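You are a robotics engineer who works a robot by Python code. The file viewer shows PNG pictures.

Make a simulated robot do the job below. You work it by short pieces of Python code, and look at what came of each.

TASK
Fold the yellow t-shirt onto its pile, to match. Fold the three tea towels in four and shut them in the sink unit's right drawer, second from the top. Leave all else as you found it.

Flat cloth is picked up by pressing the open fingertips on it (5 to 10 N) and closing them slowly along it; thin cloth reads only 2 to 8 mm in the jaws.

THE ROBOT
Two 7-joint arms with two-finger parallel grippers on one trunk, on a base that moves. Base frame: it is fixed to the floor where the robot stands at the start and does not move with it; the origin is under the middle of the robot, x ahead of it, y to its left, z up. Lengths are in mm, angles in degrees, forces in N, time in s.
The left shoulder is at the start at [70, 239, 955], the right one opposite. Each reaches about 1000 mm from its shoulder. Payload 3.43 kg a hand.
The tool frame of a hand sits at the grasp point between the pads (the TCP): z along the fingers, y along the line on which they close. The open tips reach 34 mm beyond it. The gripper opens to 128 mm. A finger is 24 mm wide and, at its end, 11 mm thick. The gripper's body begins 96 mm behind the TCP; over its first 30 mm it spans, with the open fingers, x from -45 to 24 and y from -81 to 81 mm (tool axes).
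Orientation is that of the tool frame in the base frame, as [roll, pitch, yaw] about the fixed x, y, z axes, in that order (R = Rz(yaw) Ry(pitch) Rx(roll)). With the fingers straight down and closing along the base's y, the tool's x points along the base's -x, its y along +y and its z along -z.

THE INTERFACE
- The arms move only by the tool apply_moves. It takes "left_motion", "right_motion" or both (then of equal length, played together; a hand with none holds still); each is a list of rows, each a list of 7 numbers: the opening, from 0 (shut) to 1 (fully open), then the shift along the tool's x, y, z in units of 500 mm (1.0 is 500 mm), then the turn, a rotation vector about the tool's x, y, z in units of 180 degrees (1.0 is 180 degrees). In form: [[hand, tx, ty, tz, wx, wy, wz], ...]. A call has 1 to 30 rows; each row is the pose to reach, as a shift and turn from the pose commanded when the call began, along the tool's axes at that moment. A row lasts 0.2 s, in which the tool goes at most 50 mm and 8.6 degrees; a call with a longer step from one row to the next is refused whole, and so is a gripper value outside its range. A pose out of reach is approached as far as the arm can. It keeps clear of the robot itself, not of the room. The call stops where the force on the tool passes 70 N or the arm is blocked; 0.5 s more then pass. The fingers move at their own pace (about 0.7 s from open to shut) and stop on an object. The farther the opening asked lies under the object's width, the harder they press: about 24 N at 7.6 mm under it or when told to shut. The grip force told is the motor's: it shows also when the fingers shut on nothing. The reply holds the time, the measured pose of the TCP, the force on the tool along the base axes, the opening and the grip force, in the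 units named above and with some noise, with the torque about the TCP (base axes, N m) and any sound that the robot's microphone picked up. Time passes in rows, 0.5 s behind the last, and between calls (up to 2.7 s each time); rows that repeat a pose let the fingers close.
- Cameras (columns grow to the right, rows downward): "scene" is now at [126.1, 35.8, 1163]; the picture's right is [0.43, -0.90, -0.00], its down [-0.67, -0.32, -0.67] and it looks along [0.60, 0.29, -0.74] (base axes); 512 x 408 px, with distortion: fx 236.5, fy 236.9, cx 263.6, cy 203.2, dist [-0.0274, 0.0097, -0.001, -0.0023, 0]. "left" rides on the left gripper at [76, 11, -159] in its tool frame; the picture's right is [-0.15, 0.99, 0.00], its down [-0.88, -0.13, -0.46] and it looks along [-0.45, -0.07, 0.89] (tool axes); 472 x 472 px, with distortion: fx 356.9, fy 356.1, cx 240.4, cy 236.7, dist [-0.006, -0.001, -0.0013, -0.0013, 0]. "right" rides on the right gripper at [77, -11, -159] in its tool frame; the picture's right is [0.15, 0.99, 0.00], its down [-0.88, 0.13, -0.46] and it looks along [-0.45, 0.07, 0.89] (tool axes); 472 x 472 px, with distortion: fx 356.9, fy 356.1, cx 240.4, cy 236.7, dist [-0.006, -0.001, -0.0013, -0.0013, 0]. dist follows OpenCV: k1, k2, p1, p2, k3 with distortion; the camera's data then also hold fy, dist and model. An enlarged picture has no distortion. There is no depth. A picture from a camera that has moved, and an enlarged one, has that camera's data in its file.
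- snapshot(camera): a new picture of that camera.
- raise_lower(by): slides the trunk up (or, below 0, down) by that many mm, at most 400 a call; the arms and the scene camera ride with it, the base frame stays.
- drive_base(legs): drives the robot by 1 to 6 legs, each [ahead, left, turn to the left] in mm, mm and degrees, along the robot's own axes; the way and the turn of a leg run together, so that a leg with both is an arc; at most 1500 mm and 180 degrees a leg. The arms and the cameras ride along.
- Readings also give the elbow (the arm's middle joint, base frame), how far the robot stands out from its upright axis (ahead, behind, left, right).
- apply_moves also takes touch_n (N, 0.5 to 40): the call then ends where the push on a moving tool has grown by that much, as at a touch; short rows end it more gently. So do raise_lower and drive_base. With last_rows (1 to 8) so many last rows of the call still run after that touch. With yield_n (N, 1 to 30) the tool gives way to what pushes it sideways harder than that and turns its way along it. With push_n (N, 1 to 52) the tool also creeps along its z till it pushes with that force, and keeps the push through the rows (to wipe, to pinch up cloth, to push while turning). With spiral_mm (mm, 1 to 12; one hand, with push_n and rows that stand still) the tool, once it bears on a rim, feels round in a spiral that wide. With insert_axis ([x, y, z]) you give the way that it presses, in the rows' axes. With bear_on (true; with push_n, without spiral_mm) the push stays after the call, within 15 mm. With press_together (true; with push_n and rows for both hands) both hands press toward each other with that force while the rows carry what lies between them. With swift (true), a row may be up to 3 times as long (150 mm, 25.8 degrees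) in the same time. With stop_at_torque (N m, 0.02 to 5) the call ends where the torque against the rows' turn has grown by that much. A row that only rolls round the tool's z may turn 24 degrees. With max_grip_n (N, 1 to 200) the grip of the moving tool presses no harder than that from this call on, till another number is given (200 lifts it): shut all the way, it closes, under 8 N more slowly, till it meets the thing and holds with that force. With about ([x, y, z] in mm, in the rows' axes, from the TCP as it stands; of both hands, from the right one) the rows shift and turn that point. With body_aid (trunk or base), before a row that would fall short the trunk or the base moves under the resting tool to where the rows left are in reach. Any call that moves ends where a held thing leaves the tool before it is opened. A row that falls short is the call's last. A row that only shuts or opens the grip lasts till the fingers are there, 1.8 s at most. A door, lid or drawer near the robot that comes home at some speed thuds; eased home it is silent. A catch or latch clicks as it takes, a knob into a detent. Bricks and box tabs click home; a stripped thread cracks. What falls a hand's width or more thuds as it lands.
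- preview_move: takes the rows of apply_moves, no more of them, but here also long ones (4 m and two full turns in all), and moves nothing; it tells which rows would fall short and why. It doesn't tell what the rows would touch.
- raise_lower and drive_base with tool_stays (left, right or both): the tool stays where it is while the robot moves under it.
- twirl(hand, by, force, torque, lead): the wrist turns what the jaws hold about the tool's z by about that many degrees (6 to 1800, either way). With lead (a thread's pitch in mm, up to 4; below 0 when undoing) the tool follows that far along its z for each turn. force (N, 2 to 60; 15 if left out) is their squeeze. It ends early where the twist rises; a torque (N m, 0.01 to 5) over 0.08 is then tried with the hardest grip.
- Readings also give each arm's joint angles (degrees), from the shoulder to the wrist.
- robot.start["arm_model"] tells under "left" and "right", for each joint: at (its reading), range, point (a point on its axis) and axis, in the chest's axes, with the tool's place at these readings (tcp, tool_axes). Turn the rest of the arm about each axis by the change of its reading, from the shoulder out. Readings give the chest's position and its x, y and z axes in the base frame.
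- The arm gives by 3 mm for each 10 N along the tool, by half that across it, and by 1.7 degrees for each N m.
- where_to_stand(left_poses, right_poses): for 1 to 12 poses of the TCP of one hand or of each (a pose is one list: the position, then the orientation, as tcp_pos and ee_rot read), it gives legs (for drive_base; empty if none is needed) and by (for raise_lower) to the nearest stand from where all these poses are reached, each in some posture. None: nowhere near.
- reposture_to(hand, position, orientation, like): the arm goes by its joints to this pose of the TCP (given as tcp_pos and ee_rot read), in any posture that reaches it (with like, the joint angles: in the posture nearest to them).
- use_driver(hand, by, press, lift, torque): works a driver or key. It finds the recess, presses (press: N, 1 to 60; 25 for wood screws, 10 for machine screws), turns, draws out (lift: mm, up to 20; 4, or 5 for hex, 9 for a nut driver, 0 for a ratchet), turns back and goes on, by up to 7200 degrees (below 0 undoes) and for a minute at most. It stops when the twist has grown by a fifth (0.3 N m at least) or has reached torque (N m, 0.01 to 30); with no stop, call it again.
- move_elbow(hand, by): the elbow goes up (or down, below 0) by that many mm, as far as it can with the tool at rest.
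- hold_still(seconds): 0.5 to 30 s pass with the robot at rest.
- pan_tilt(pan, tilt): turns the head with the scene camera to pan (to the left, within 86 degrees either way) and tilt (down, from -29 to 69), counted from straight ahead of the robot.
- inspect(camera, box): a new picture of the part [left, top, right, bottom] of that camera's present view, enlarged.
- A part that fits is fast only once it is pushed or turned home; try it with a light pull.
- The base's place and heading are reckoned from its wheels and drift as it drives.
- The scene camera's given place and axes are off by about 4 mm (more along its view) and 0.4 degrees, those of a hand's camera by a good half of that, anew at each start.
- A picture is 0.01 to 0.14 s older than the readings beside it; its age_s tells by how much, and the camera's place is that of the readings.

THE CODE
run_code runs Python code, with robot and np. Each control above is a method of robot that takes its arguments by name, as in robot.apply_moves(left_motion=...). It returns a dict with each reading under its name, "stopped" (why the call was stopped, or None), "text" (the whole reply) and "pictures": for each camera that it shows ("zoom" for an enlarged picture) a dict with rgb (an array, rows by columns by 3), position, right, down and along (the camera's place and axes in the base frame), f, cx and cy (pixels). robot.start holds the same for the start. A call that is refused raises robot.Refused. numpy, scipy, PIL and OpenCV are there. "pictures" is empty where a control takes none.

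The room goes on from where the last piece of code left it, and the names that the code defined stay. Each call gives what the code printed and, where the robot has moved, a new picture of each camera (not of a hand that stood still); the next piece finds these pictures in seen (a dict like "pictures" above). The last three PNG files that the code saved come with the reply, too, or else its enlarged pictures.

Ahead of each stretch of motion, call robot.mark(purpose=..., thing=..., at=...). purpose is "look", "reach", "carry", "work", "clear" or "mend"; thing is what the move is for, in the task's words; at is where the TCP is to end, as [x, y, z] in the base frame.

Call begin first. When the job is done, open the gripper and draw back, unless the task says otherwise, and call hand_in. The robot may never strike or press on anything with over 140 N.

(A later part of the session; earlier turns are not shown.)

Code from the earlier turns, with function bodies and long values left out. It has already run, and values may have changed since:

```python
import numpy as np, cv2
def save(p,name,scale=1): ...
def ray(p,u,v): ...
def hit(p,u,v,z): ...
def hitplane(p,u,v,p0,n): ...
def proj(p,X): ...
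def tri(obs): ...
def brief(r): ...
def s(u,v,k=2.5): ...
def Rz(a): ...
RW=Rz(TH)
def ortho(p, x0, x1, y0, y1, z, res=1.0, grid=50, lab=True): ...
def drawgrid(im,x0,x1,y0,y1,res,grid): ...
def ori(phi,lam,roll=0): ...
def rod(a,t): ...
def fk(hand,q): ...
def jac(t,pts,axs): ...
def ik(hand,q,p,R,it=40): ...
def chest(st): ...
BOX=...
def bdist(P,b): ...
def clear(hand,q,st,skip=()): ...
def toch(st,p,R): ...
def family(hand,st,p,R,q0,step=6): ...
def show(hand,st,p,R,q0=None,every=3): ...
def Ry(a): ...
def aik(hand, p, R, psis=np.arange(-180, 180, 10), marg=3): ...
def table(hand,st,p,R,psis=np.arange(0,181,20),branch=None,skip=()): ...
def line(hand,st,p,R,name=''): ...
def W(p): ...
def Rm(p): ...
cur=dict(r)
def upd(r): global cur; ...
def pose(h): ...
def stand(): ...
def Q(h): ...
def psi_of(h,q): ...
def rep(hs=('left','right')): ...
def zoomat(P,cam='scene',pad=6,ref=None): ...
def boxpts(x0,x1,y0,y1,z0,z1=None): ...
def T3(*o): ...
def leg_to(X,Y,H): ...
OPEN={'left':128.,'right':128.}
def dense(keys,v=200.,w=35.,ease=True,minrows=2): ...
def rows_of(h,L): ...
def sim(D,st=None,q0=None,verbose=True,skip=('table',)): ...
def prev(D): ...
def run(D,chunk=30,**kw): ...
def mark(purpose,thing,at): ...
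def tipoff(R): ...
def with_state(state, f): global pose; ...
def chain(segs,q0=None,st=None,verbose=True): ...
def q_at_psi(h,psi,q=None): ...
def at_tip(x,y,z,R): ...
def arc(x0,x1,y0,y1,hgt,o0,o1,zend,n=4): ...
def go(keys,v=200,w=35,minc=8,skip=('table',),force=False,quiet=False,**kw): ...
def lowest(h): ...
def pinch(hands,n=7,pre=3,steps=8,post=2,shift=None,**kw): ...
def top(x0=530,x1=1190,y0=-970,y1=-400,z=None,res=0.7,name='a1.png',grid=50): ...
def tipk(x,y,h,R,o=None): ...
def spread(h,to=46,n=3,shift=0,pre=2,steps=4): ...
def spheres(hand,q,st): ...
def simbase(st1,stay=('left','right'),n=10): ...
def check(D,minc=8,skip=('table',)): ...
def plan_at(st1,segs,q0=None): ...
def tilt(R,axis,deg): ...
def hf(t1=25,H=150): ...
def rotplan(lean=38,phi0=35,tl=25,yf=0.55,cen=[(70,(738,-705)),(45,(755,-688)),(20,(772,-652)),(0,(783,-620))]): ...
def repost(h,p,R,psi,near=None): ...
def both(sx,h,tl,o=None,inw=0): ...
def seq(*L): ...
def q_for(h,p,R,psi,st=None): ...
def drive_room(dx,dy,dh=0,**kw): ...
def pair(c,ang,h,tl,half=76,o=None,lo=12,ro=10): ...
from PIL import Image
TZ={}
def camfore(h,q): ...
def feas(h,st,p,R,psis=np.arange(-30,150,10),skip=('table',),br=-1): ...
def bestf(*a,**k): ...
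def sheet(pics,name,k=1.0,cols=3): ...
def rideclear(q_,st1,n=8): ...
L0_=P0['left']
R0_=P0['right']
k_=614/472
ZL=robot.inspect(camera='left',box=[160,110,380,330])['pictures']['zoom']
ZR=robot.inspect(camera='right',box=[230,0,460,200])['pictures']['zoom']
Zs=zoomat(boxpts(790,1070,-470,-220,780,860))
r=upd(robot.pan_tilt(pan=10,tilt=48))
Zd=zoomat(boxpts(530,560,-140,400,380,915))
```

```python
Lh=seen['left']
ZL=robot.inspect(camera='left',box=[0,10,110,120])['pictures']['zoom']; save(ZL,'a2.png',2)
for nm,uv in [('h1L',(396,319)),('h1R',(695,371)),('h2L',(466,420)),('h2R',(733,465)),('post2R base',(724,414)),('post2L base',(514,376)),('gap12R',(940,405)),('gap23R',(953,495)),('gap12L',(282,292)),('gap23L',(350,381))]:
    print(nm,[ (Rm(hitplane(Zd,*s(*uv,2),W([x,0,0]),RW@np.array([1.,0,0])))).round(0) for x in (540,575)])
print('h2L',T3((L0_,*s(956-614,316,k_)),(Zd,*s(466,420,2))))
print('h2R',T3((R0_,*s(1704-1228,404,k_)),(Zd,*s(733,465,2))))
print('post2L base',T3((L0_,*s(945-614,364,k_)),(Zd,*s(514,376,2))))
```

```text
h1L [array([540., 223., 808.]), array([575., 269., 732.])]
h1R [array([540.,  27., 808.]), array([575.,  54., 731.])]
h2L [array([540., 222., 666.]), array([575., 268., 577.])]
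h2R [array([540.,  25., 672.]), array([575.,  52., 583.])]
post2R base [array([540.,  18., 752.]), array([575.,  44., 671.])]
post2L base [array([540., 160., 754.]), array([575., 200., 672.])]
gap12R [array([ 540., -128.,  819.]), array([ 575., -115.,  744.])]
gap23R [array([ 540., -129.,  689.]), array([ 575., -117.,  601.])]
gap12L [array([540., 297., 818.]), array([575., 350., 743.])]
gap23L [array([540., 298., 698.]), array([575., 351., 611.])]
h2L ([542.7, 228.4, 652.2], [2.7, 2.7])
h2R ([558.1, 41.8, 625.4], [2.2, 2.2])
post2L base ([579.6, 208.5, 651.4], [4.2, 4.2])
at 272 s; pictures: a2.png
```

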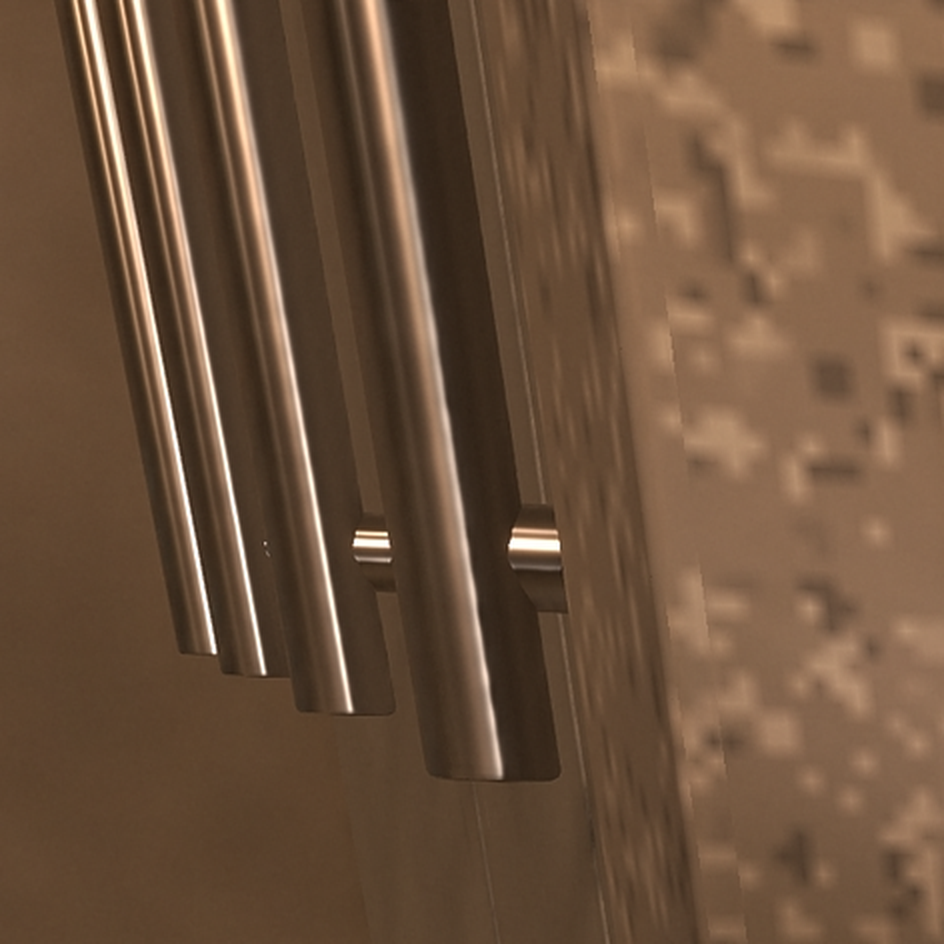

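```python
print('h1R',T3((ZL,*s(493,779,2)),(Zd,*s(695,371,2))))
print('h2R',T3((ZL,*s(346,713,2)),(Zd,*s(733,465,2))))
print('h3R',T3((ZL,*s(258,676,2)),(Zd,*s(764,544,2))))
print('h4R',T3((ZL,*s(209,654,2)),(Zd,*s(788,600,2))))
print('h2R L-R0',T3((ZL,*s(346,713,2)),(R0_,*s(1704-1228,404,k_))))
BOX['counter']=([535,-138,870],[1170,2200,912]); BOX['cab']=([572,-138,0],[1170,2200,880]); BOX['h1']=([533,25,790],[575,235,808])
Rh=tilt(ori(-90,0),(0,1,0),-62)
HB=np.array([541,128,655.])
ka={'left':[(np.array([490,30,985.]),tilt(ori(-90,0),(0,1,0),-36),42),(np.array([455,100,830.]),tilt(ori(-90,0),(0,1,0),-52),45),(HB-75*Rh[:,2],Rh,45)]}
kb={'left':[(HB-10*Rh[:,2],Rh,45)]}
kc={'left':[(HB-10*Rh[:,2]-[340,0,0],Rh,0)]}
q_=chain([ka,kb,kc]); print(camfore('left',q_['left']))
```

```text
h1R ([534.8, 25.6, 814.5], [2.5, 2.5])
h2R ([535.7, 25.4, 677.9], [2.7, 2.7])
h3R ([536.0, 25.2, 537.1], [2.7, 2.7])
h4R ([537.1, 24.6, 413.8], [3.3, 3.3])
h2R L-R0 ([533.8, 29.2, 656.8], [3.3, 3.3])
left rows 14 err 0.1 clear (113, 'h1', 'body', 13) table (266, 13) psi 113..164 end 164 lim 5 q [  36.   42. -131.   77.  -50.  -71.   65.]
 arms apart (186, 0)
left rows 4 err 0.1 clear (61, 'h1', 'body', 3) table (244, 3) psi 156..163 end 156 lim 17 q [  36.   36. -129.   64.  -49.  -63.   71.]
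 arms apart (319, 3)
left rows 12 err 0.0 clear (68, 'h1', 'body', 0) table (246, 0) psi -176..174 end -108 lim 14 q [  10.   39. -133.   71.  -58.  -95.   70.]
 arms apart (319, 11)
28.942648491091575
at 272 s; pictures: none, as the robot has not moved
```

```python
HB=np.array([536,125,665.]); BOX['h1']=([528,25,795],[575,235,820])
ka={'left':[(np.array([495,35,965.]),tilt(ori(-90,0),(0,1,0),-36),40),(np.array([455,100,820.]),tilt(ori(-90,0),(0,1,0),-54),38),(HB-80*Rh[:,2],Rh,36)]}
mark('reach',"sink unit's right drawer, second from the top",HB-17*Rh[:,2]); go(ka,v=200)
Lh2=robot.snapshot(camera='left')['pictures']['left']; save(Lh2,'a1.png',2)
```

```text
left rows 13 err 0.1 clear (117, 'h1', 'body', 12) table (269, 12) psi 113..164 end 164 lim 7 q [  37.   44. -131.   81.  -50.  -72.   63.]
 arms apart (186, 0)
  >> ["left joints allow a turn about the tool's z of: [240.0, -120.0]", 'stops so far: 1']
t 275.0 stopped None stand [  43.  -272.3    0.3 1401.2]
 l p [465.4 125.  703.1] z [0.88, -0.0, -0.47] y [0.47, -0.0, 0.88] F [-0.   0.3 -0.9] w 35.9 g 0.1
    q [  33.   46. -122.   82.  -54.  -69.   59.] psi 157 clear (118, 'h1', 'body')
at 275 s; pictures: scene, left, a1.png
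```

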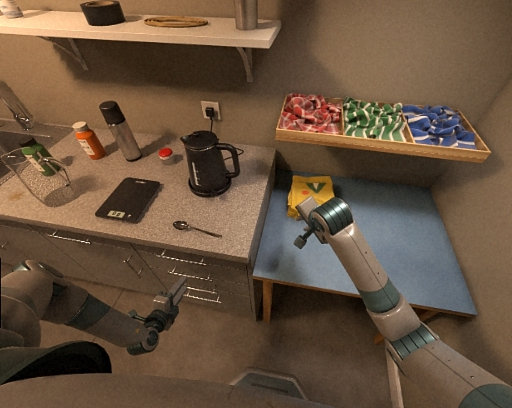

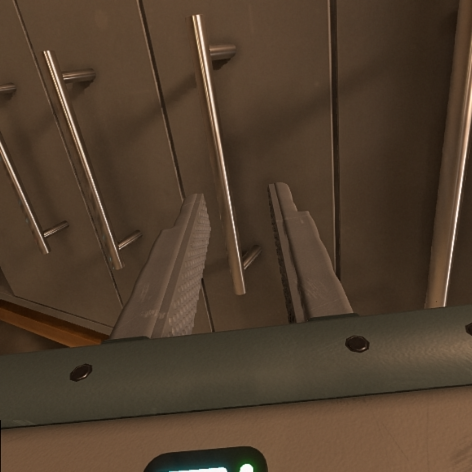

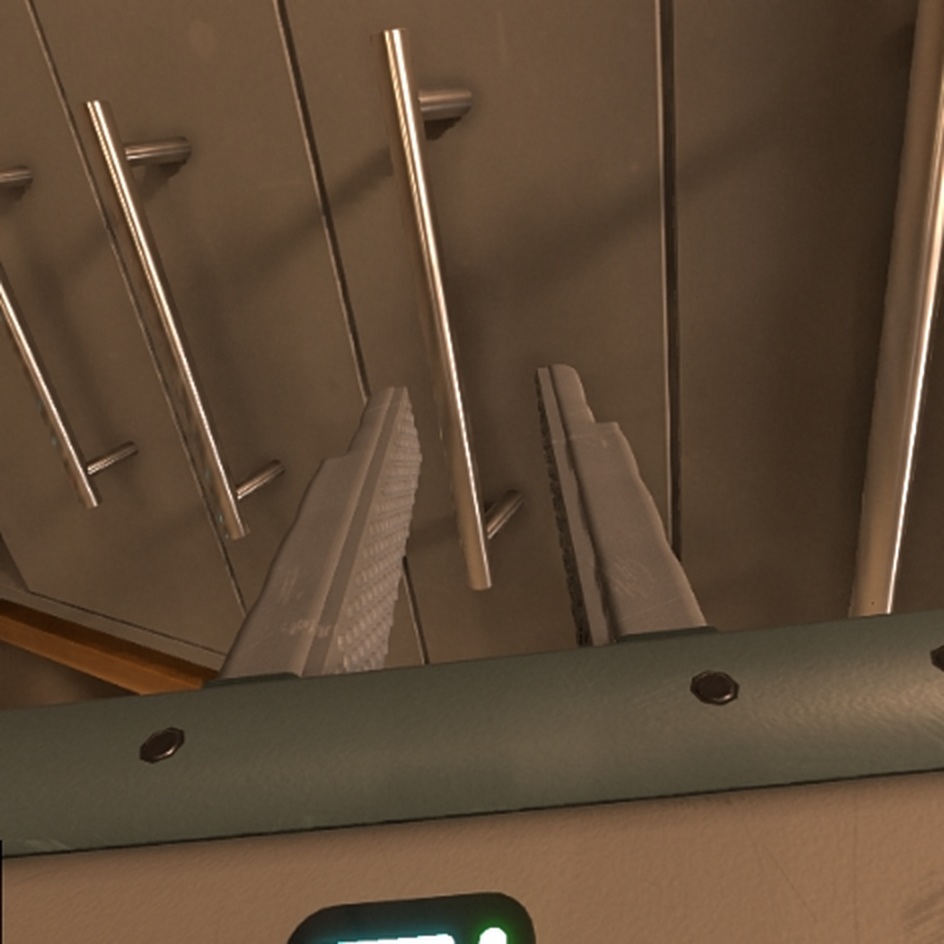

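```python
print('h2R',T3((ZL,*s(346,713,2)),(Lh2,*s(481,588,2))))
print('h2L',T3((Zd,*s(466,420,2)),(Lh2,*s(388,31,2))), T3((L0_,*s(956-614,316,k_)),(Lh2,*s(388,31,2))))
print('postL base',T3((Zd,*s(514,376,2)),(Lh2,*s(468,102,2))))
print('postR base',T3((Zd,*s(724,414,2)),(Lh2,*s(517,497,2))))
```

```text
h2R ([534.7, 24.6, 649.8], [2.0, 2.0])
h2L ([546.4, 229.2, 646.6], [2.9, 2.9]) ([542.8, 226.9, 646.8], [0.5, 0.5])
postL base ([582.2, 206.9, 651.6], [3.5, 3.5])
postR base ([578.9, 46.5, 651.7], [5.0, 5.0])
at 275 s; pictures: none, as the robot has not moved
```

```python
for zz_ in (645,649,653): print(zz_,Rm(hit(Lh2,*s(481,588,2),zz_)).round(1),Rm(hit(Lh2,*s(388,31,2),zz_)).round(1))
a=Rm(hit(ZL,*s(346,713,2),650)); b=Rm(hit(ZL,*s(231,0,2),650)); print(a,b,np.degrees(np.arctan2(*(b-a)[[0,1]])))
a=Rm(hit(ZL,*s(493,779,2),792)); b=Rm(hit(ZL,*s(376,0,2),792)); print(a,b,np.degrees(np.arctan2(*(b-a)[[0,1]])))
a=Rm(hit(Zd,*s(0,172,2),912)); b=Rm(hit(Zd,*s(948,330,2),912)); print('counter edge',a,b,np.degrees(np.arctan2(*(a-b)[[0,1]])))
a=Rm(hit(Lh,62,0,912)); b=Rm(hit(Lh,108,318,912)); print('counter edge',a,b,np.degrees(np.arctan2(*(a-b)[[0,1]])))
```

```text
645 [540.3  17.  645. ] [545.8 226.8 645. ]
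649 [534.4  22.2 649. ] [539.8 226.1 649. ]
653 [528.5  27.3 653. ] [533.7 225.4 653. ]
[536.   26.1 650. ] [538.4 108.1 650. ] 1.6525005600463363
[535.6  25.9 792. ] [537.2  91.6 792. ] 1.3574253183510991
counter edge [540.7 438.1 912. ] [ 540.1 -137.5  912. ] 0.05790703719941492
counter edge [531.7  81.6 912. ] [ 529.7 -118.3  912. ] 0.5759277294987096
at 275 s; pictures: none, as the robot has not moved
```

```python
HB=np.array([537,125,649.]); Rh=tilt(ori(-90,0),(0,1,0),-62); Rh=Rz(np.radians(-1.0))@Rh
kb={'left':[(HB-50*Rh[:,2],Rh,34),(HB-15*Rh[:,2],Rh,32)]}
go(kb,v=90)
r=upd(robot.apply_moves(left_motion=[[0,0,0,0,0,0,0]])); OPEN['left']=0; rep(('left',))
```

```text
left rows 7 err 0.1 clear (68, 'h1', 'body', 6) table (246, 6) psi 151..157 end 151 lim 25 q [  32.   38. -121.   63.  -55.  -60.   68.]
 arms apart (319, 6)
  >> ["left joints allow a turn about the tool's z of: [250.0, -110.0]", 'stops so far: 1']
t 276.8 stopped None stand [  43.3 -272.5    0.3 1401.2]
 l p [523.4 125.8 655.7] z [0.89, -0.01, -0.46] y [0.46, -0.01, 0.89] F [ 0.1  0.3 -1.2] w 33.0 g 0.1
    q [  32.   39. -120.   64.  -55.  -60.   67.] psi 149 clear (67, 'h1', 'body')
t 277.5 stopped None stand [  42.8 -273.2    0.2 1401.1]
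 l p [524.8 125.7 658. ] z [0.89, -0.01, -0.46] y [0.46, -0.01, 0.89] F [0.5 0.1 5.5] w 11.8 g 24.1
    q [  32.   38. -121.   64.  -54.  -61.   68.] psi 150 clear (65, 'h1', 'body')
at 277 s; pictures: scene, left
```

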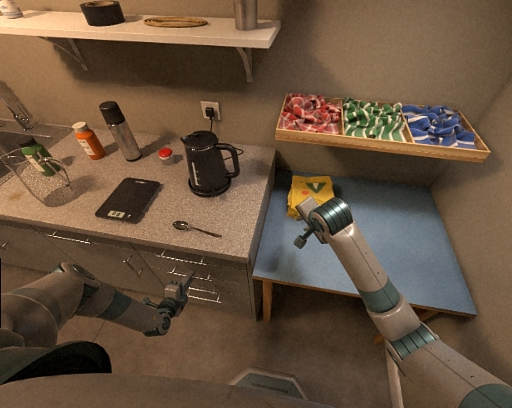

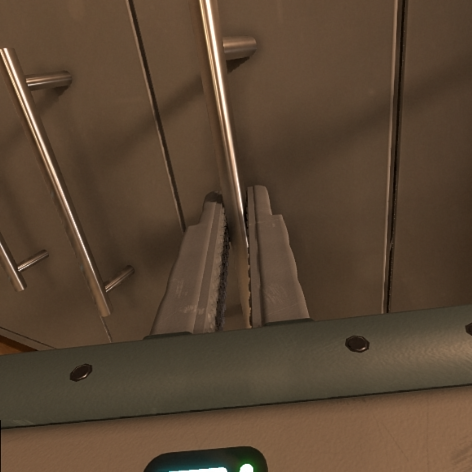

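```python
DD=np.array([-np.cos(np.radians(1.0)),np.sin(np.radians(1.0)),0]); p0,Rg0=pose('left'); PH0=p0.copy()
mark('work',"sink unit's right drawer, second from the top",p0+280*DD)
go({'left':[(p0+280*DD+[0,0,1.5],Rg0,0)]},v=130,yield_n=10)
Zd2=zoomat(boxpts(230,600,-140,400,580,720)); save(Zd2,'a1.png',2)
```

```text
left rows 14 err 0.0 clear (72, 'h1', 'body', 0) table (247, 0) psi -178..174 end -130 lim 22 q [  11.   42. -125.   72.  -62.  -87.   68.]
 arms apart (319, 13)
  >> ["left joints allow a turn about the tool's z of: [240.0, -110.0]", 'stops so far: 1']
t 280.7 stopped None stand [  42.6 -272.4    0.3 1400.9]
 l p [245.3 129.  658.3] z [0.88, -0.01, -0.47] y [0.47, -0.01, 0.88] F [ 3.5 -5.7 -8.8] w 11.8 g 23.8
    q [   8.   43. -119.   73.  -66.  -84.   66.] psi -135 clear (339, 'h1', 'body')
at 281 s; pictures: scene, left, a1.png
```

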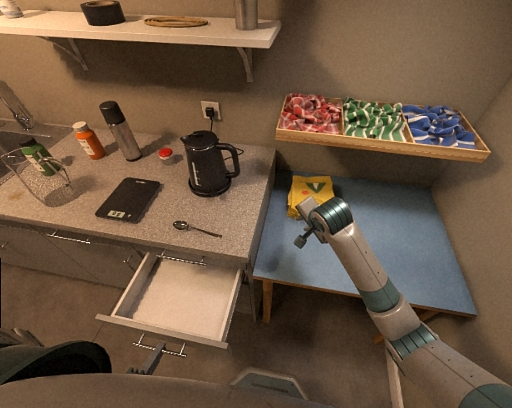

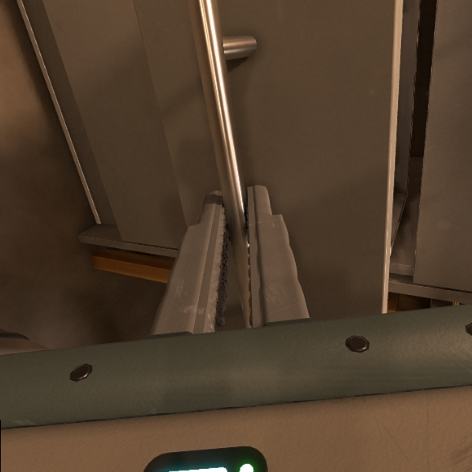

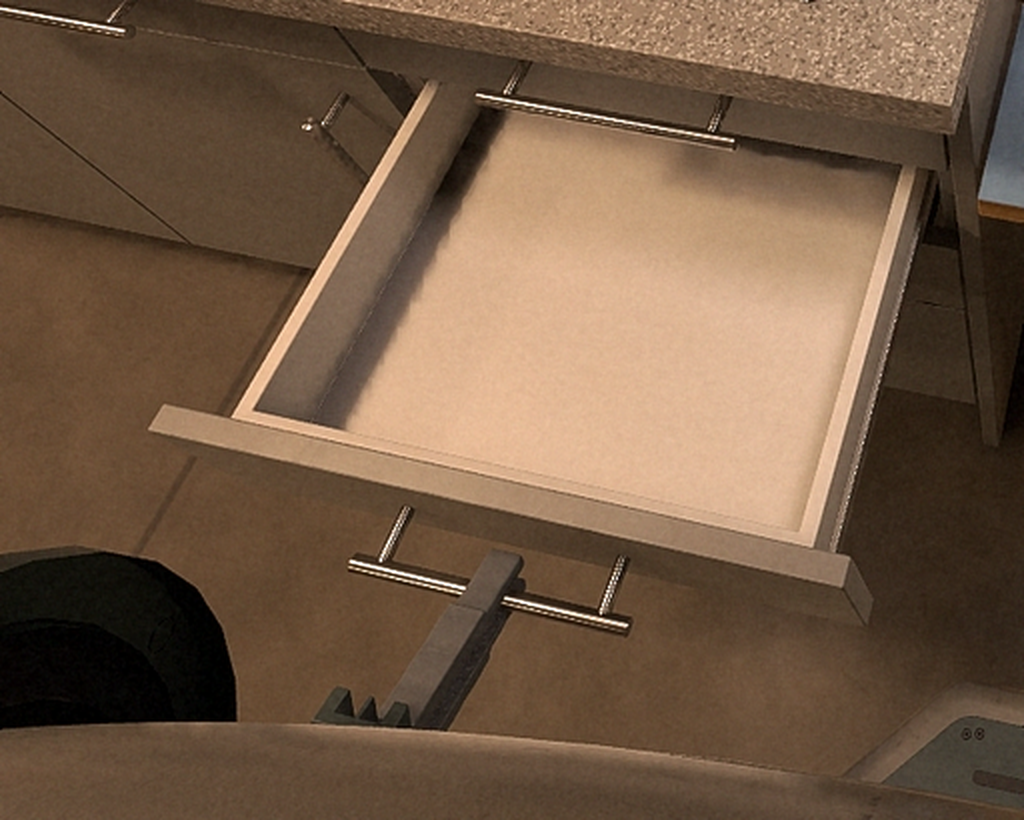

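```python
p0,Rg0=pose('left')
mark('work',"sink unit's right drawer, second from the top",p0+90*DD)
r=go({'left':[(p0+90*DD+[0,-1,0],Rg0,0)]},v=60,touch_n=18)
print('out by',(pose('left')[0]-PH0).round(1))
Zd2=zoomat(boxpts(170,600,-140,400,580,720)); save(Zd2,'a1.png',2)
```

```text
left rows 10 err 0.1 clear (342, 'h1', 'body', 0) table (425, 0) psi -134..-112 end -112 lim 24 q [   0.   41. -120.   67.  -68.  -91.   69.]
 arms apart (319, 9)
  >> ["left joints allow a turn about the tool's z of: [240.0, -100.0]", 'stops so far: 1']
t 285.0 stopped None stand [  42.  -272.1    0.3 1400.5]
 l p [155.5 130.1 658.4] z [0.88, -0.01, -0.47] y [0.47, -0.01, 0.88] F [ 4.  -2.1 -8.7] w 11.8 g 23.4
    q [   0.   41. -119.   68.  -68.  -91.   68.] psi -112 clear (384, 'counter', 'elbow')
out by [-369.4    4.4    0.4]
at 285 s; pictures: scene, left, a1.png
```

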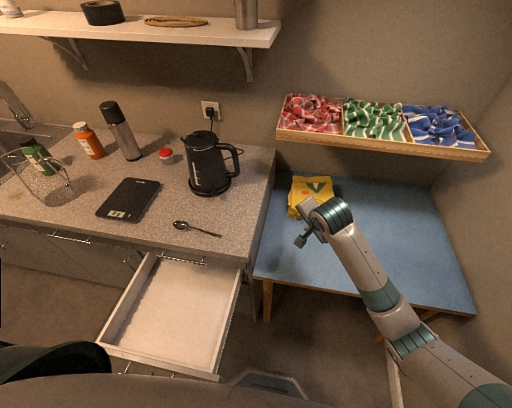

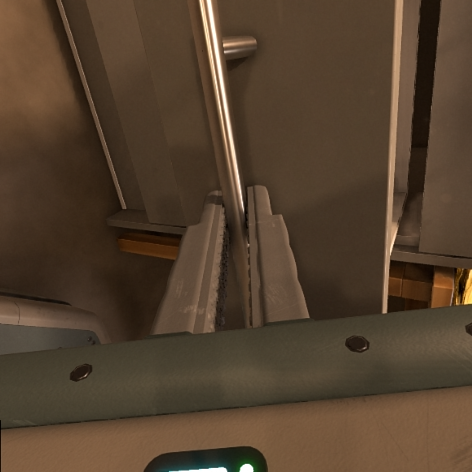

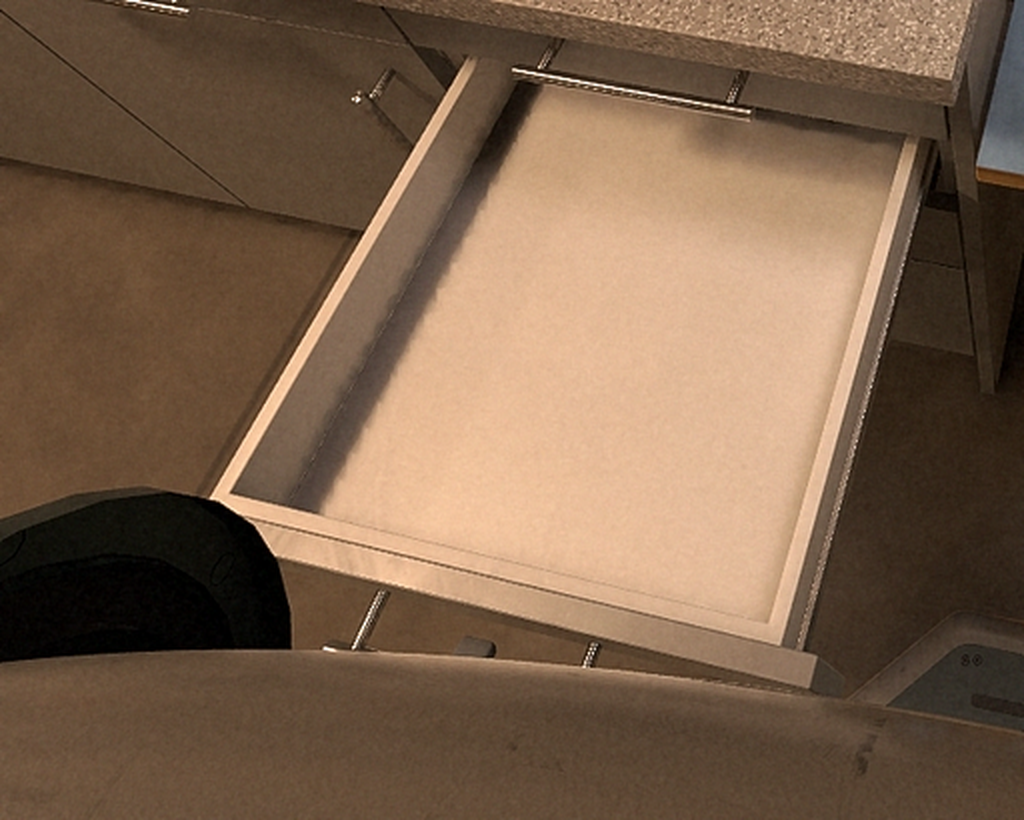

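```python
for zz_ in (680,690,700,710):
    a=Rm(hit(Zd2,*s(232,492,2),zz_)); b=Rm(hit(Zd2,*s(768,622,2),zz_)); c_=Rm(hit(Zd2,*s(478,58,2),zz_)); d_=Rm(hit(Zd2,*s(905,135,2),zz_)); print(zz_,a.round(),b.round(),c_.round(),d_.round(),'centre',(a[1]+b[1])/2)
for zz_ in (590,600,610,620): print('floor',zz_,Rm(hit(Zd2,*s(288,503,2),zz_)).round(),Rm(hit(Zd2,*s(517,82,2),zz_)).round())
print('panel corner',[Rm(hit(Zd2,*s(817,655,2),zz_)).round() for zz_ in (715,725)])
print('h1 ends',[Rm(hit(Zd2,*s(*uv,2),792)).round() for uv in ((514,74),(752,114))])
```

```text
680 [249. 337. 680.] [245. -66. 680.] [606. 339. 680.] [603. -68. 680.] centre 135.83902469865598
690 [249. 331. 690.] [244. -68. 690.] [602. 333. 690.] [598. -70. 690.] centre 131.60445437047397
700 [248. 325. 700.] [244. -70. 700.] [597. 326. 700.] [594. -72. 700.] centre 127.36988404229196
710 [247. 318. 710.] [243. -72. 710.] [592. 320. 710.] [589. -74. 710.] centre 123.13531371410988
floor 590 [258. 347. 590.] [631. 345. 590.]
floor 600 [257. 341. 600.] [626. 339. 600.]
floor 610 [256. 335. 610.] [621. 334. 610.]
floor 620 [256. 329. 620.] [617. 328. 620.]
panel corner [array([ 232., -109.,  715.]), array([ 231., -111.,  725.])]
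h1 ends [array([546., 232., 792.]), array([547.,  32., 792.])]
at 285 s; pictures: none, as the robot has not moved
```

```python
BOX['dpanel']=([205,-113,578],[237,373,724]); BOX['dwallR']=([225,-84,590],[575,-68,694]); BOX['dwallL']=([225,330,590],[575,346,694]); BOX['dfloor']=([225,-84,590],[575,346,615]); BOX['dhandle']=([160,28,642],[205,232,657])
p0,Rg0=pose('left')
kr={'left':[(p0,Rg0,20),(p0-12*Rg0[:,2],Rg0,36),(p0-45*Rg0[:,2],Rg0,36)]}
RsL=ori(-25,20); RsR=ori(25,20)
pr_,Rr_=pose('right')
kg={'left':[(np.array([150,170,830.]),tilt(ori(-80,0),(0,1,0),-35),32),(np.array([400,110,1010.]),tilt(ori(-65,5),(0,1,0),-22),30),(np.array([690,-90,1200.]),ori(-40,24),30),(at_tip(912,-203,1222,RsL),RsL,30)],
    'right':[(pr_+[15,-10,15],Rr_,30),(np.array([720,-350,1110.]),ori(-5,34),30),(np.array([780,-365,1225.]),ori(15,27),30),(at_tip(912,-360,1222,RsR),RsR,30)]}
q_=chain([kr,kg]); print([camfore(h,q_[h]) for h in q_])
for h,y,R in (('left',-203,RsL),('right',-360,RsR)): print(bestf(h,stand(),at_tip(910,y,1160,R),R))
```

```text
left rows 5 err 0.0 clear (109, 'dpanel', 'body', 0) table (500, 0) psi -112..-105 end -105 lim 20 q [  -3.   42. -120.   70.  -69.  -95.   67.]
 arms apart (319, 4)
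left rows 32 err 41.4 clear (31, 'wshelf', 'body', 31) table (425, 13) psi -179..168 end 105 lim 5 q [ 100.    6. -103.   38.  104.  -71.    6.]
right rows 32 err 0.1 clear (148, 'shelf', 'body', 28) table (238, 6) psi 25..47 end 44 lim 8 q [ 83.   3. -44.  41.  48. -92.   1.]
 arms apart (37, 31)
[np.float64(21.18274127121559), np.float64(3.7850176741875856)]
sc 10.0 psi 70 ok 0..140 q [ 85.   7. -70.  41.  70. -79.   7.] (30, 'wshelf', 'body') cf 16
sc 19.0 psi 120 ok 0..140 q [ 101.    8. -120.   44.  116.  -60.    6.] (93, 'shelf', 'body') cf 29
at 285 s; pictures: none, as the robot has not moved
```

```python
kg={'left':[(np.array([175,185,815.]),tilt(ori(-80,0),(0,1,0),-35),32),(np.array([440,185,950.]),tilt(ori(-65,3),(0,1,0),-15),30),(np.array([640,40,1120.]),ori(-45,16),30),(np.array([790,-130,1235.]),ori(-32,20),30),(at_tip(912,-203,1222,RsL),RsL,30)],
    'right':[(pr_+[15,-5,10],Rr_,30),(np.array([700,-335,1055.]),ori(-15,35),30),(np.array([750,-355,1150.]),ori(5,32),30),(np.array([810,-368,1238.]),ori(18,26),30),(at_tip(912,-360,1222,RsR),RsR,30)]}
kall={'left':kr['left']+kg['left'],'right':[(pr_,Rr_,30)]*3+kg['right']}
q_=chain([kall]); print([camfore(h,q_[h]) for h in q_])
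D=dense(kall); q=Q('left'); qr=Q('right')
for i in range(len(D['left'])):
    q,e=ik('left',q,*toch(stand(),*D['left'][i][:2])); qr,e2=ik('right',qr,*toch(stand(),*D['right'][i][:2]))
    if i%3==0: print(i,D['left'][i][0].round(),q.round(),round(camfore('left',q)),clear('left',q,stand()),'|',qr.round(),round(camfore('right',qr)))
```

```text
left rows 35 err 0.1 clear (31, 'wshelf', 'body', 34) table (417, 15) psi -169..173 end 85 lim 13 q [ 94.   6. -84.  38.  86. -77.   7.]
right rows 35 err 0.1 clear (149, 'shelf', 'body', 32) table (237, 9) psi 25..45 end 44 lim 7 q [ 83.   3. -44.  41.  48. -92.   1.]
 arms apart (37, 34)
[np.float64(16.21846323202142), np.float64(3.759186092646715)]
0 [155. 130. 658.] [   0.   41. -119.   68.  -68.  -91.   68.] 30 (109, 'dpanel', 'body') | [ 25.  10. -38. 112.  11. -94.  86.] 33
3 [119. 137. 701.] [  -1.   47. -121.   79.  -70.  -94.   65.] 26 (156, 'dhandle', 'body') | [ 25.  10. -38. 112.  12. -94.  86.] 33
6 [159. 180. 792.] [  14.   69. -125.  111.  -62.  -74.   58.] 33 (181, 'dpanel', 'body') | [ 26.  10. -36. 111.  13. -93.  86.] 33
9 [234. 185. 858.] [  35.   86. -121.  129.  -28.  -46.   37.] 37 (206, 'dpanel', 'body') | [ 31.  10. -40. 109.  12. -98.  82.] 31
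12 [342. 185. 904.] [  51.   88. -111.  130.   18.  -42.    7.] 37 (195, 'counter', 'body') | [  38.   11.  -47.  106.   10. -104.   75.] 25
15 [448. 185. 955.] [  62.   84. -102.  125.   49.  -48.   -9.] 36 (160, 'counter', 'body') | [  44.   11.  -53.  104.   10. -108.   65.] 17
18 [ 532.  145. 1024.] [ 72.  76. -95. 119.  69. -59.  -9.] 32 (186, 'kettle', 'body') | [  49.   14.  -52.  104.   16. -107.   56.] 10
21 [ 603.   76. 1088.] [ 79.  65. -90. 113.  80. -68.  -0.] 26 (124, 'kettle', 'body') | [  52.   15.  -48.  103.   25. -105.   49.] 6
24 [ 673.    5. 1149.] [ 85.  54. -87. 105.  85. -73.   9.] 21 (110, 'kettle', 'body') | [  57.   16.  -44.  100.   34. -103.   41.] 1
27 [ 737.  -75. 1206.] [ 89.  41. -85.  95.  85. -76.  18.] 17 (145, 'kettle', 'body') | [  63.   16.  -42.   93.   41. -104.   33.] -7
30 [ 818. -151. 1243.] [ 93.  26. -85.  75.  84. -78.  20.] 16 (95, 'wshelf', 'body') | [  70.   13.  -42.   78.   46. -102.   22.] -11
33 [ 903. -199. 1257.] [ 94.   8. -84.  42.  85. -77.   9.] 16 (32, 'wshelf', 'body') | [ 82.   5. -44.  45.  48. -93.   3.] 2
at 285 s; pictures: none, as the robot has not moved
```

```python
def elbow(h,q,st=None): return spheres(h,q,st or stand())[2][3]
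for ps_ in (60,70,80):
    qr=q_at_psi('right',ps_); print(ps_,qr.round(),(elbow('right',qr)-elbow('right',Q('right'))).round(),clear('right',qr,stand()))
    q_=chain([kall],q0={'right':qr}); print(camfore('right',q_['right']))
```

```text
60 [ 46.  26. -68. 113.  26. -84. 116.] [  93. -102.  108.] (173, 'switch', 'elbow')
left rows 35 err 0.1 clear (31, 'wshelf', 'body', 34) table (417, 15) psi -169..173 end 85 lim 13 q [ 94.   6. -84.  38.  86. -77.   7.]
right rows 35 err 0.1 clear (149, 'shelf', 'body', 32) table (262, 2) psi 60..75 end 71 lim 17 q [ 90.   8. -70.  41.  73. -83.   6.]
 arms apart (37, 34)
11.553027418173173
70 [ 54.  28. -78. 113.  29. -80. 124.] [ 119. -115.  150.] (159, 'switch', 'elbow')
left rows 35 err 0.1 clear (31, 'wshelf', 'body', 34) table (417, 15) psi -169..173 end 85 lim 13 q [ 94.   6. -84.  38.  86. -77.   7.]
right rows 35 err 0.1 clear (149, 'shelf', 'body', 32) table (262, 2) psi 70..84 end 80 lim 21 q [ 93.   9. -79.  41.  81. -80.   7.]
 arms apart (37, 34)
14.299065028598704
80 [ 63.  29. -89. 113.  31. -75. 132.] [ 144. -120.  195.] (154, 'switch', 'elbow')
left rows 35 err 0.1 clear (31, 'wshelf', 'body', 34) table (417, 15) psi -169..173 end 85 lim 13 q [ 94.   6. -84.  38.  86. -77.   7.]
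right rows 35 err 0.1 clear (149, 'shelf', 'body', 32) table (262, 2) psi 80..94 end 89 lim 27 q [ 95.   9. -88.  41.  89. -76.   7.]
 arms apart (37, 34)
17.116733736083532
at 285 s; pictures: none, as the robot has not moved
```

```python
mark('reach','red tea towel',at_tip(912,-360,1222,RsR))
r=upd(robot.move_elbow(hand='right',by=195)); rep(('right',))
pr_,Rr_=pose('right')
kall={'left':kr['left']+kg['left'],'right':[(pr_,Rr_,30)]*3+kg['right']}
mark('reach','red tea towel',at_tip(912,-203,1222,RsL))
D=dense(kall,v=235,w=38); print(len(D['left']))
go(kall,v=235,w=38)
LA=robot.snapshot(camera='left')['pictures']['left']; RA=robot.snapshot(camera='right')['pictures']['right']
Image.fromarray(np.hstack([LA['rgb'],RA['rgb']])).resize((1888,944),Image.LANCZOS).save('hands.png')
```

```text
t 287.1 stopped None stand [  42.7 -272.6    0.2 1401.5]
 r p [ 645.3 -312.   997.1] z [0.53, 0.18, -0.83] y [0.53, 0.69, 0.49] F [ 1.4 -1.7 -0.3] w 30.4 g 0.1
    q [ 63.  28. -90. 113.  31. -75. 133.] psi 81 clear (155, 'switch', 'elbow')
30
left rows 30 err 0.1 clear (31, 'wshelf', 'body', 29) table (417, 13) psi -165..173 end 86 lim 13 q [ 94.   6. -84.  38.  86. -77.   7.]
right rows 30 err 0.1 clear (149, 'shelf', 'body', 27) table (262, 2) psi 81..95 end 90 lim 27 q [ 96.   9. -89.  41.  90. -76.   8.]
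 arms apart (37, 29)
  >> ["left joints allow a turn about the tool's z of: [180.0, -160.0]", "right joints allow a turn about the tool's z of: [160.0, -180.0]", 'stops so far: 1']
t 295.5 stopped None stand [  47.1 -274.2    0.3 1401.8]
 l p [ 911.1 -200.7 1258.4] z [0.31, -0.14, -0.94] y [0.42, 0.91, 0.0] F [-0.6  0.   0.4] w 29.6 g 0.0
    q [ 94.   8. -80.  42.  82. -79.   9.] psi 82 clear (33, 'wshelf', 'body')
 r p [ 910.6 -360.9 1256.1] z [0.31, 0.15, -0.94] y [-0.42, 0.91, 0.0] F [ 1.3 -1.4 -0.6] w 30.4 g 0.0
    q [ 96.  11. -88.  45.  89. -76.  10.] psi 89 clear (158, 'shelf', 'body')
at 295 s; pictures: scene, right, left, hands.png
```

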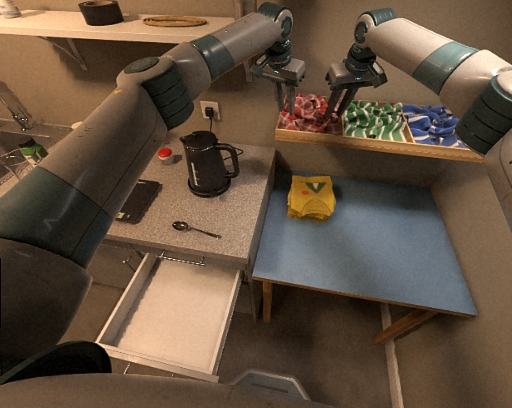

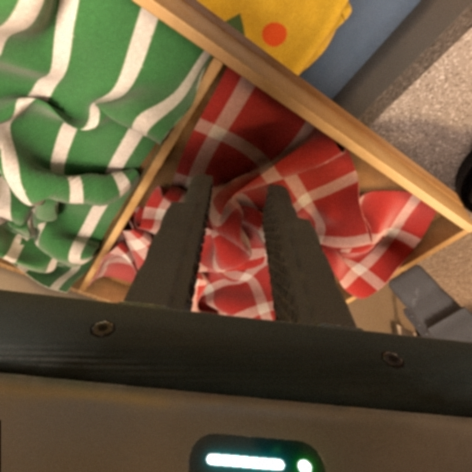

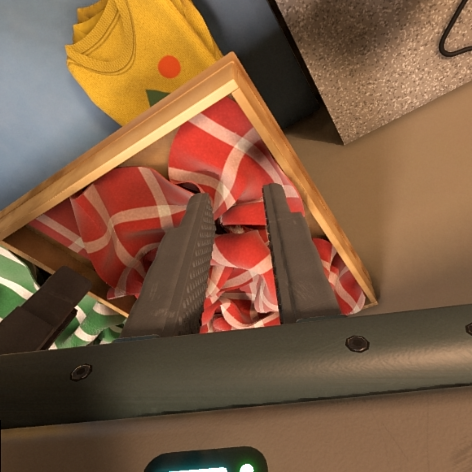

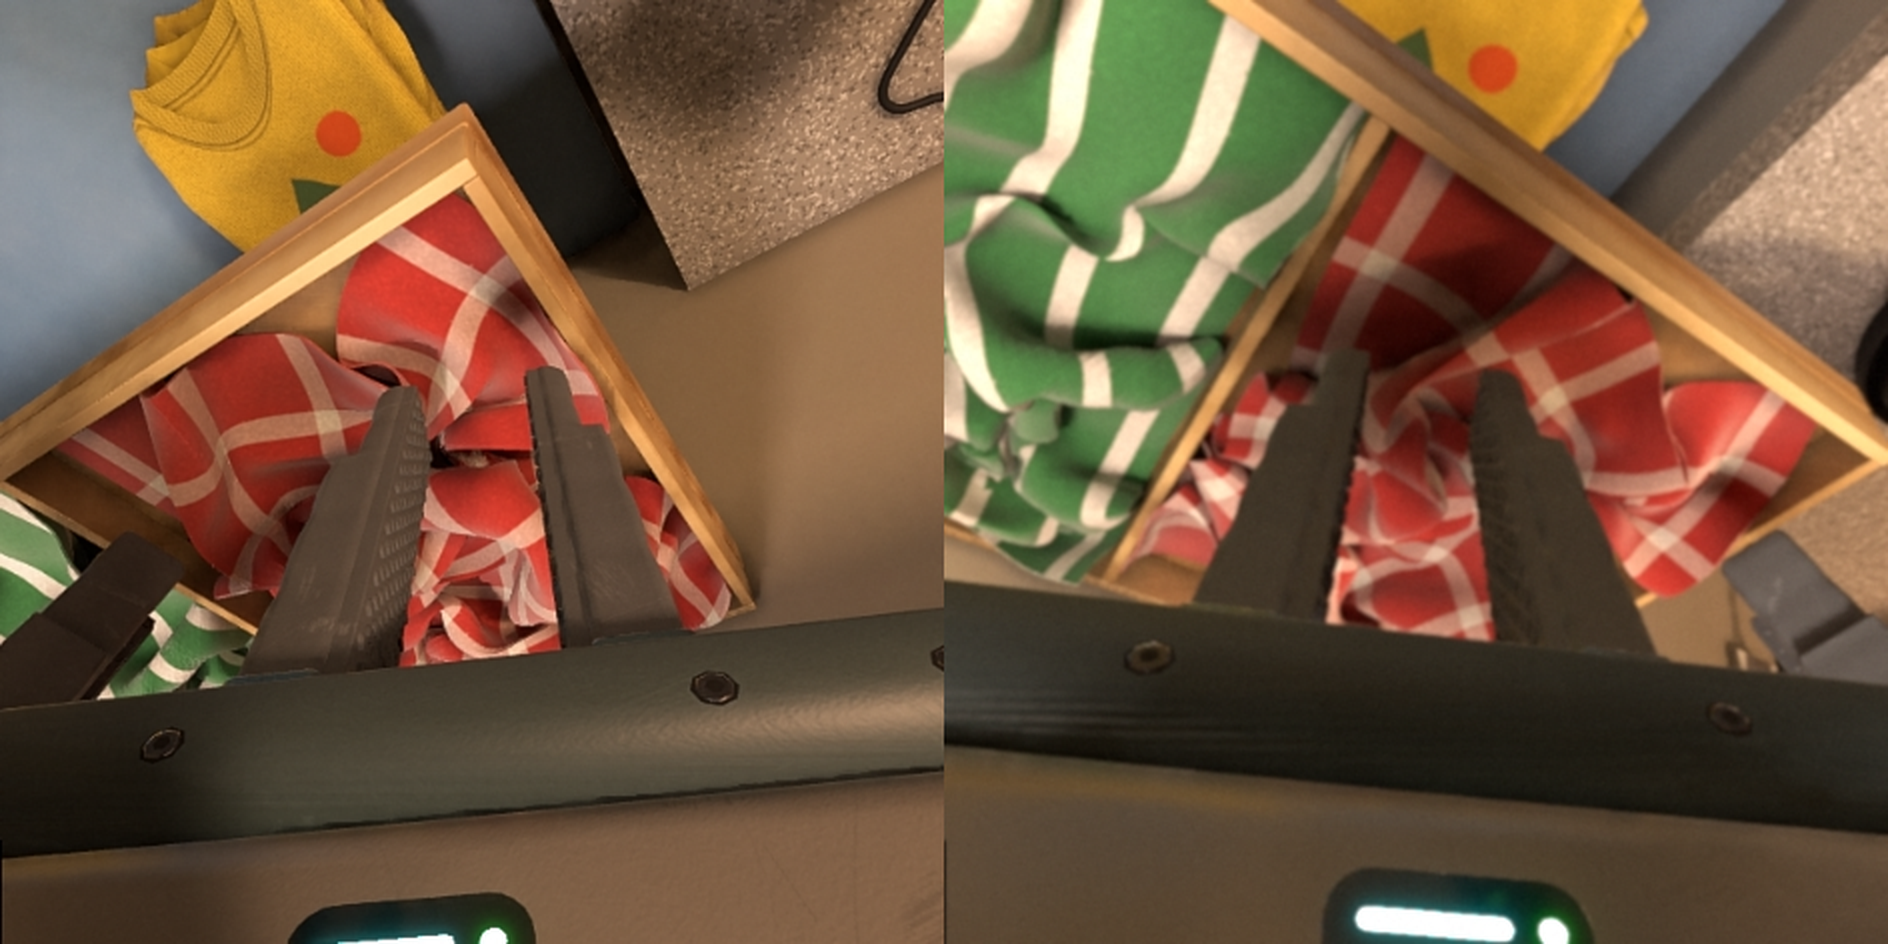

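```python
def LR(a,b,L=None,R_=None): return T3((L or LA,*s(*a,2)),(R_ or RA,*s(b[0]-944,b[1],2)))
print('rim inner corner',LR((463,183),(1868,458)))
print('divider junction',LR((6,481),(1381,121)))
print('cross right',LR((153,492),(1378,266)))
print('cross mid',LR((333,428),(1552,402)))
print('stripe end left corner',LR((382,238),(1772,397)))
print('back left inner',T3((LA,*s(738,607,2)),(TZ['red'],*s(222,205,2))))
a=ortho(LA,860,1040,-420,-150,1160,0.3,20); b=ortho(RA,860,1040,-420,-150,1160,0.3,20)
Image.fromarray(np.hstack([a['rgb'] if isinstance(a,dict) else a,b['rgb'] if isinstance(b,dict) else b])).save('a1.png')
```

```text
rim inner corner ([880.4, -183.2, 1180.2], [1.1, 1.1])
divider junction ([878.1, -402.2, 1179.8], [1.0, 1.0])
cross right ([924.7, -377.8, 1165.2], [0.9, 0.9])
cross mid ([940.9, -289.1, 1163.1], [2.5, 2.5])
stripe end left corner ([888.7, -220.4, 1161.0], [0.7, 0.7])
back left inner ([1141.4, -189.0, 1188.8], [1.1, 1.1])
at 295 s; pictures: a1.png
```

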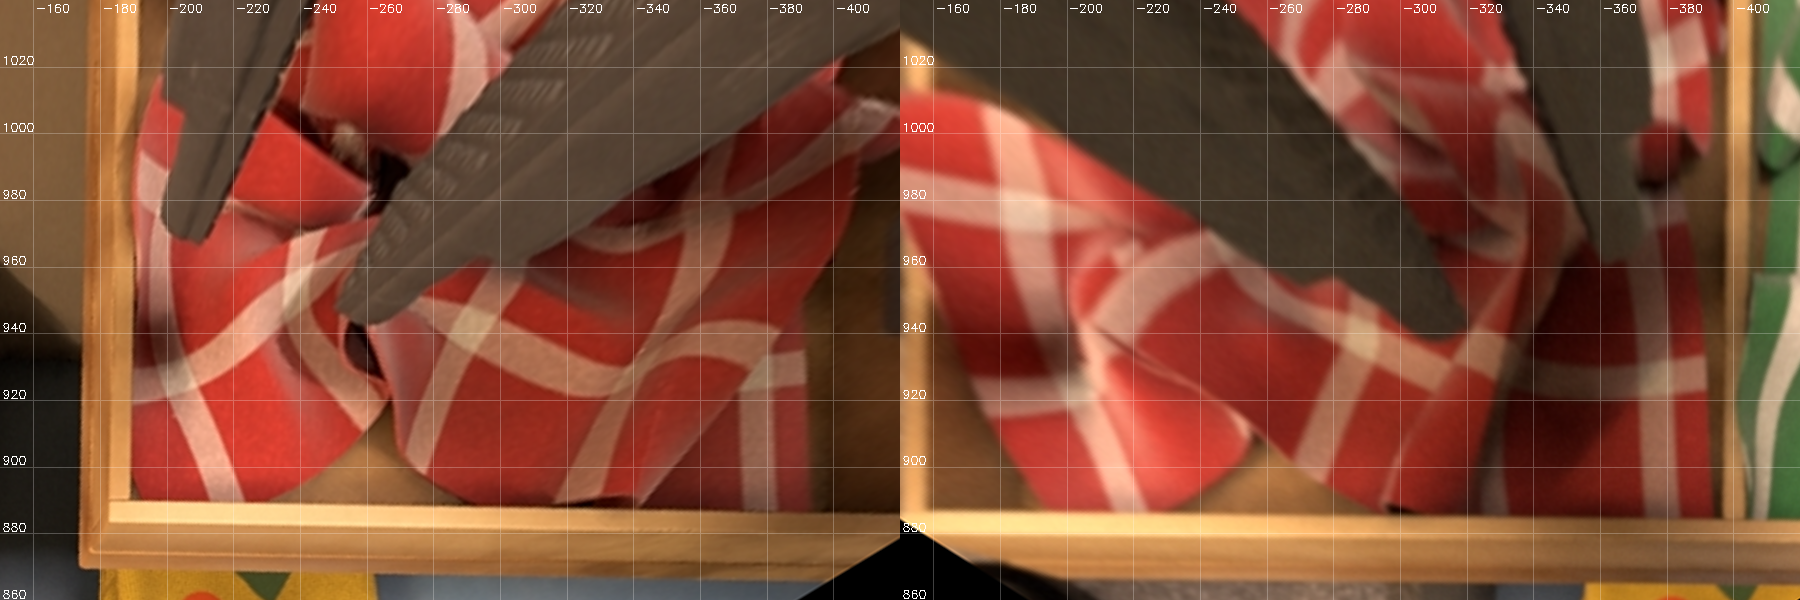

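```python
BOX['shelf']=([872,-856,1136],[1180,-175,1182])
kd={'left':[(at_tip(906,-218,1190,RsL),RsL,29),(at_tip(904,-219,1166,RsL),RsL,29)],'right':[(at_tip(905,-362,1190,RsR),RsR,29),(at_tip(903,-363,1166,RsR),RsR,29)]}
D=dense(kd,v=70); print(robot.preview_move(left_motion=rows_of('left',D['left']),right_motion=rows_of('right',D['right']))['text'][:600])
mark('reach','red tea towel',kd['left'][-1][0]); go(kd,v=70)
print(lowest('left'),lowest('right'))
```

```text
every row is in reach
left rows 7 err 0.1 clear (31, 'wshelf', 'body', 0) table (505, 6) psi 82..82 end 82 lim 30 q [ 89.   8. -82.  46.  80. -75.  12.]
right rows 7 err 0.1 clear (103, 'shelf', 'body', 6) table (505, 6) psi 89..90 end 90 lim 33 q [ 92.  13. -90.  50.  87. -72.  13.]
 arms apart (24, 6)
  >> ["left joints allow a turn about the tool's z of: [180.0, -160.0]", "right joints allow a turn about the tool's z of: [160.0, -180.0]", 'stops so far: 1']
t 298.1 stopped None stand [  47.1 -274.2    0.3 1401.8]
 l p [ 900.3 -217.1 1201. ] z [0.31, -0.15, -0.94] y [0.42, 0.91, -0.0] F [-0.1 -0.2  0.6] w 29.6 g 0.1
    q [ 89.   9. -81.  48.  78. -76.  14.] psi 81 clear (50, 'wshelf', 'body')
 r p [ 900.6 -364.5 1201.4] z [0.31, 0.15, -0.94] y [-0.42, 0.91, 0.0] F [ 0.8 -1.4  0.2] w 30.4 g 0.0
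    q [ 92.  14. -89.  51.  86. -72.  14.] psi 89 clear (110, 'shelf', 'body')
[ 902.4 -218.2 1165.6] [ 902.6 -363.5 1166. ]
at 298 s; pictures: scene, right, left
```

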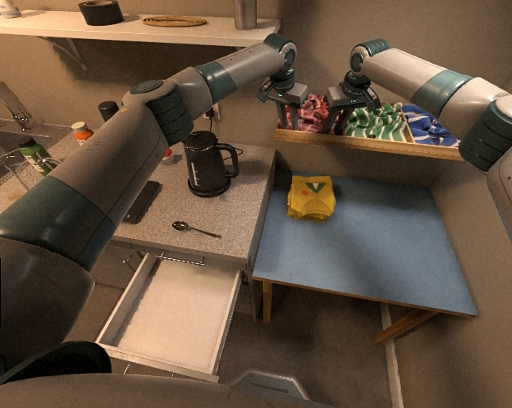

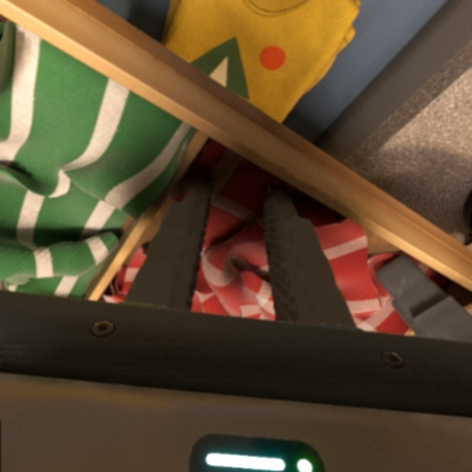

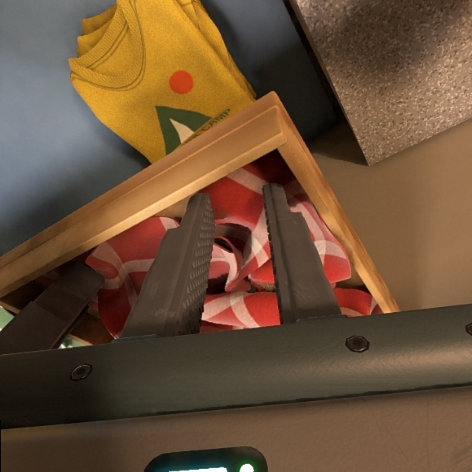

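```python
r=pinch(('left','right'),n=6,pre=4,steps=6,post=2)
```

```text
['stops so far: 1']
t 301.9 stopped None stand [  45.1 -274.2    0.3 1401.8]
 l p [ 902.  -218.5 1197.3] z [0.31, -0.15, -0.94] y [0.42, 0.91, -0.0] F [-1.  -0.1  6.1] w 2.1 g 23.4
    q [ 88.   8. -81.  46.  78. -76.  13.] psi 81 clear (52, 'wshelf', 'body')
 r p [ 902.9 -362.9 1197.7] z [0.31, 0.15, -0.94] y [-0.43, 0.9, -0.0] F [ 2.7 -1.3  7. ] w 0.0 g 17.5
    q [ 91.  13. -88.  50.  85. -72.  13.] psi 89 clear (106, 'shelf', 'body')
[array([ 904. , -219.6, 1161.9]), array([ 905.1, -362. , 1162.3])]
at 302 s; pictures: scene, right, left
```

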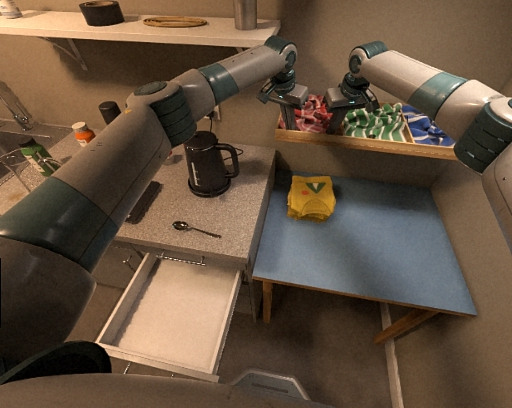

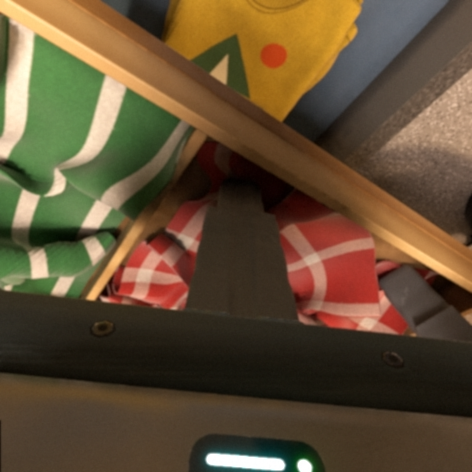

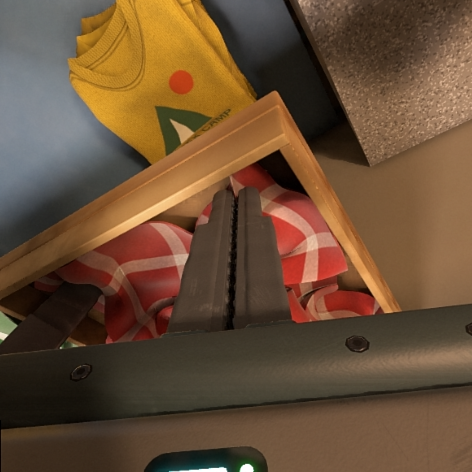

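```python
ZR=robot.inspect(camera='right',box=[150,100,330,280])['pictures']['zoom']; a=ZR['rgb'].astype(float); Image.fromarray(np.clip(255*(a/255)**0.55,0,255).astype('uint8')).resize((944,944)).save('a1.png')
ZL=robot.inspect(camera='left',box=[10,140,310,340])['pictures']['zoom']; a=ZL['rgb'].astype(float); Image.fromarray(np.clip(255*(a/255)**0.7,0,255).astype('uint8')).resize((944,944)).save('a2.png')
print(cur['right_ft_torque'],cur['left_ft_torque'])
```

```text
[0.22, 0.3, 0.13] [-0.04, 0.02, 0.02]
at 302 s; pictures: a1.png, a2.png
```

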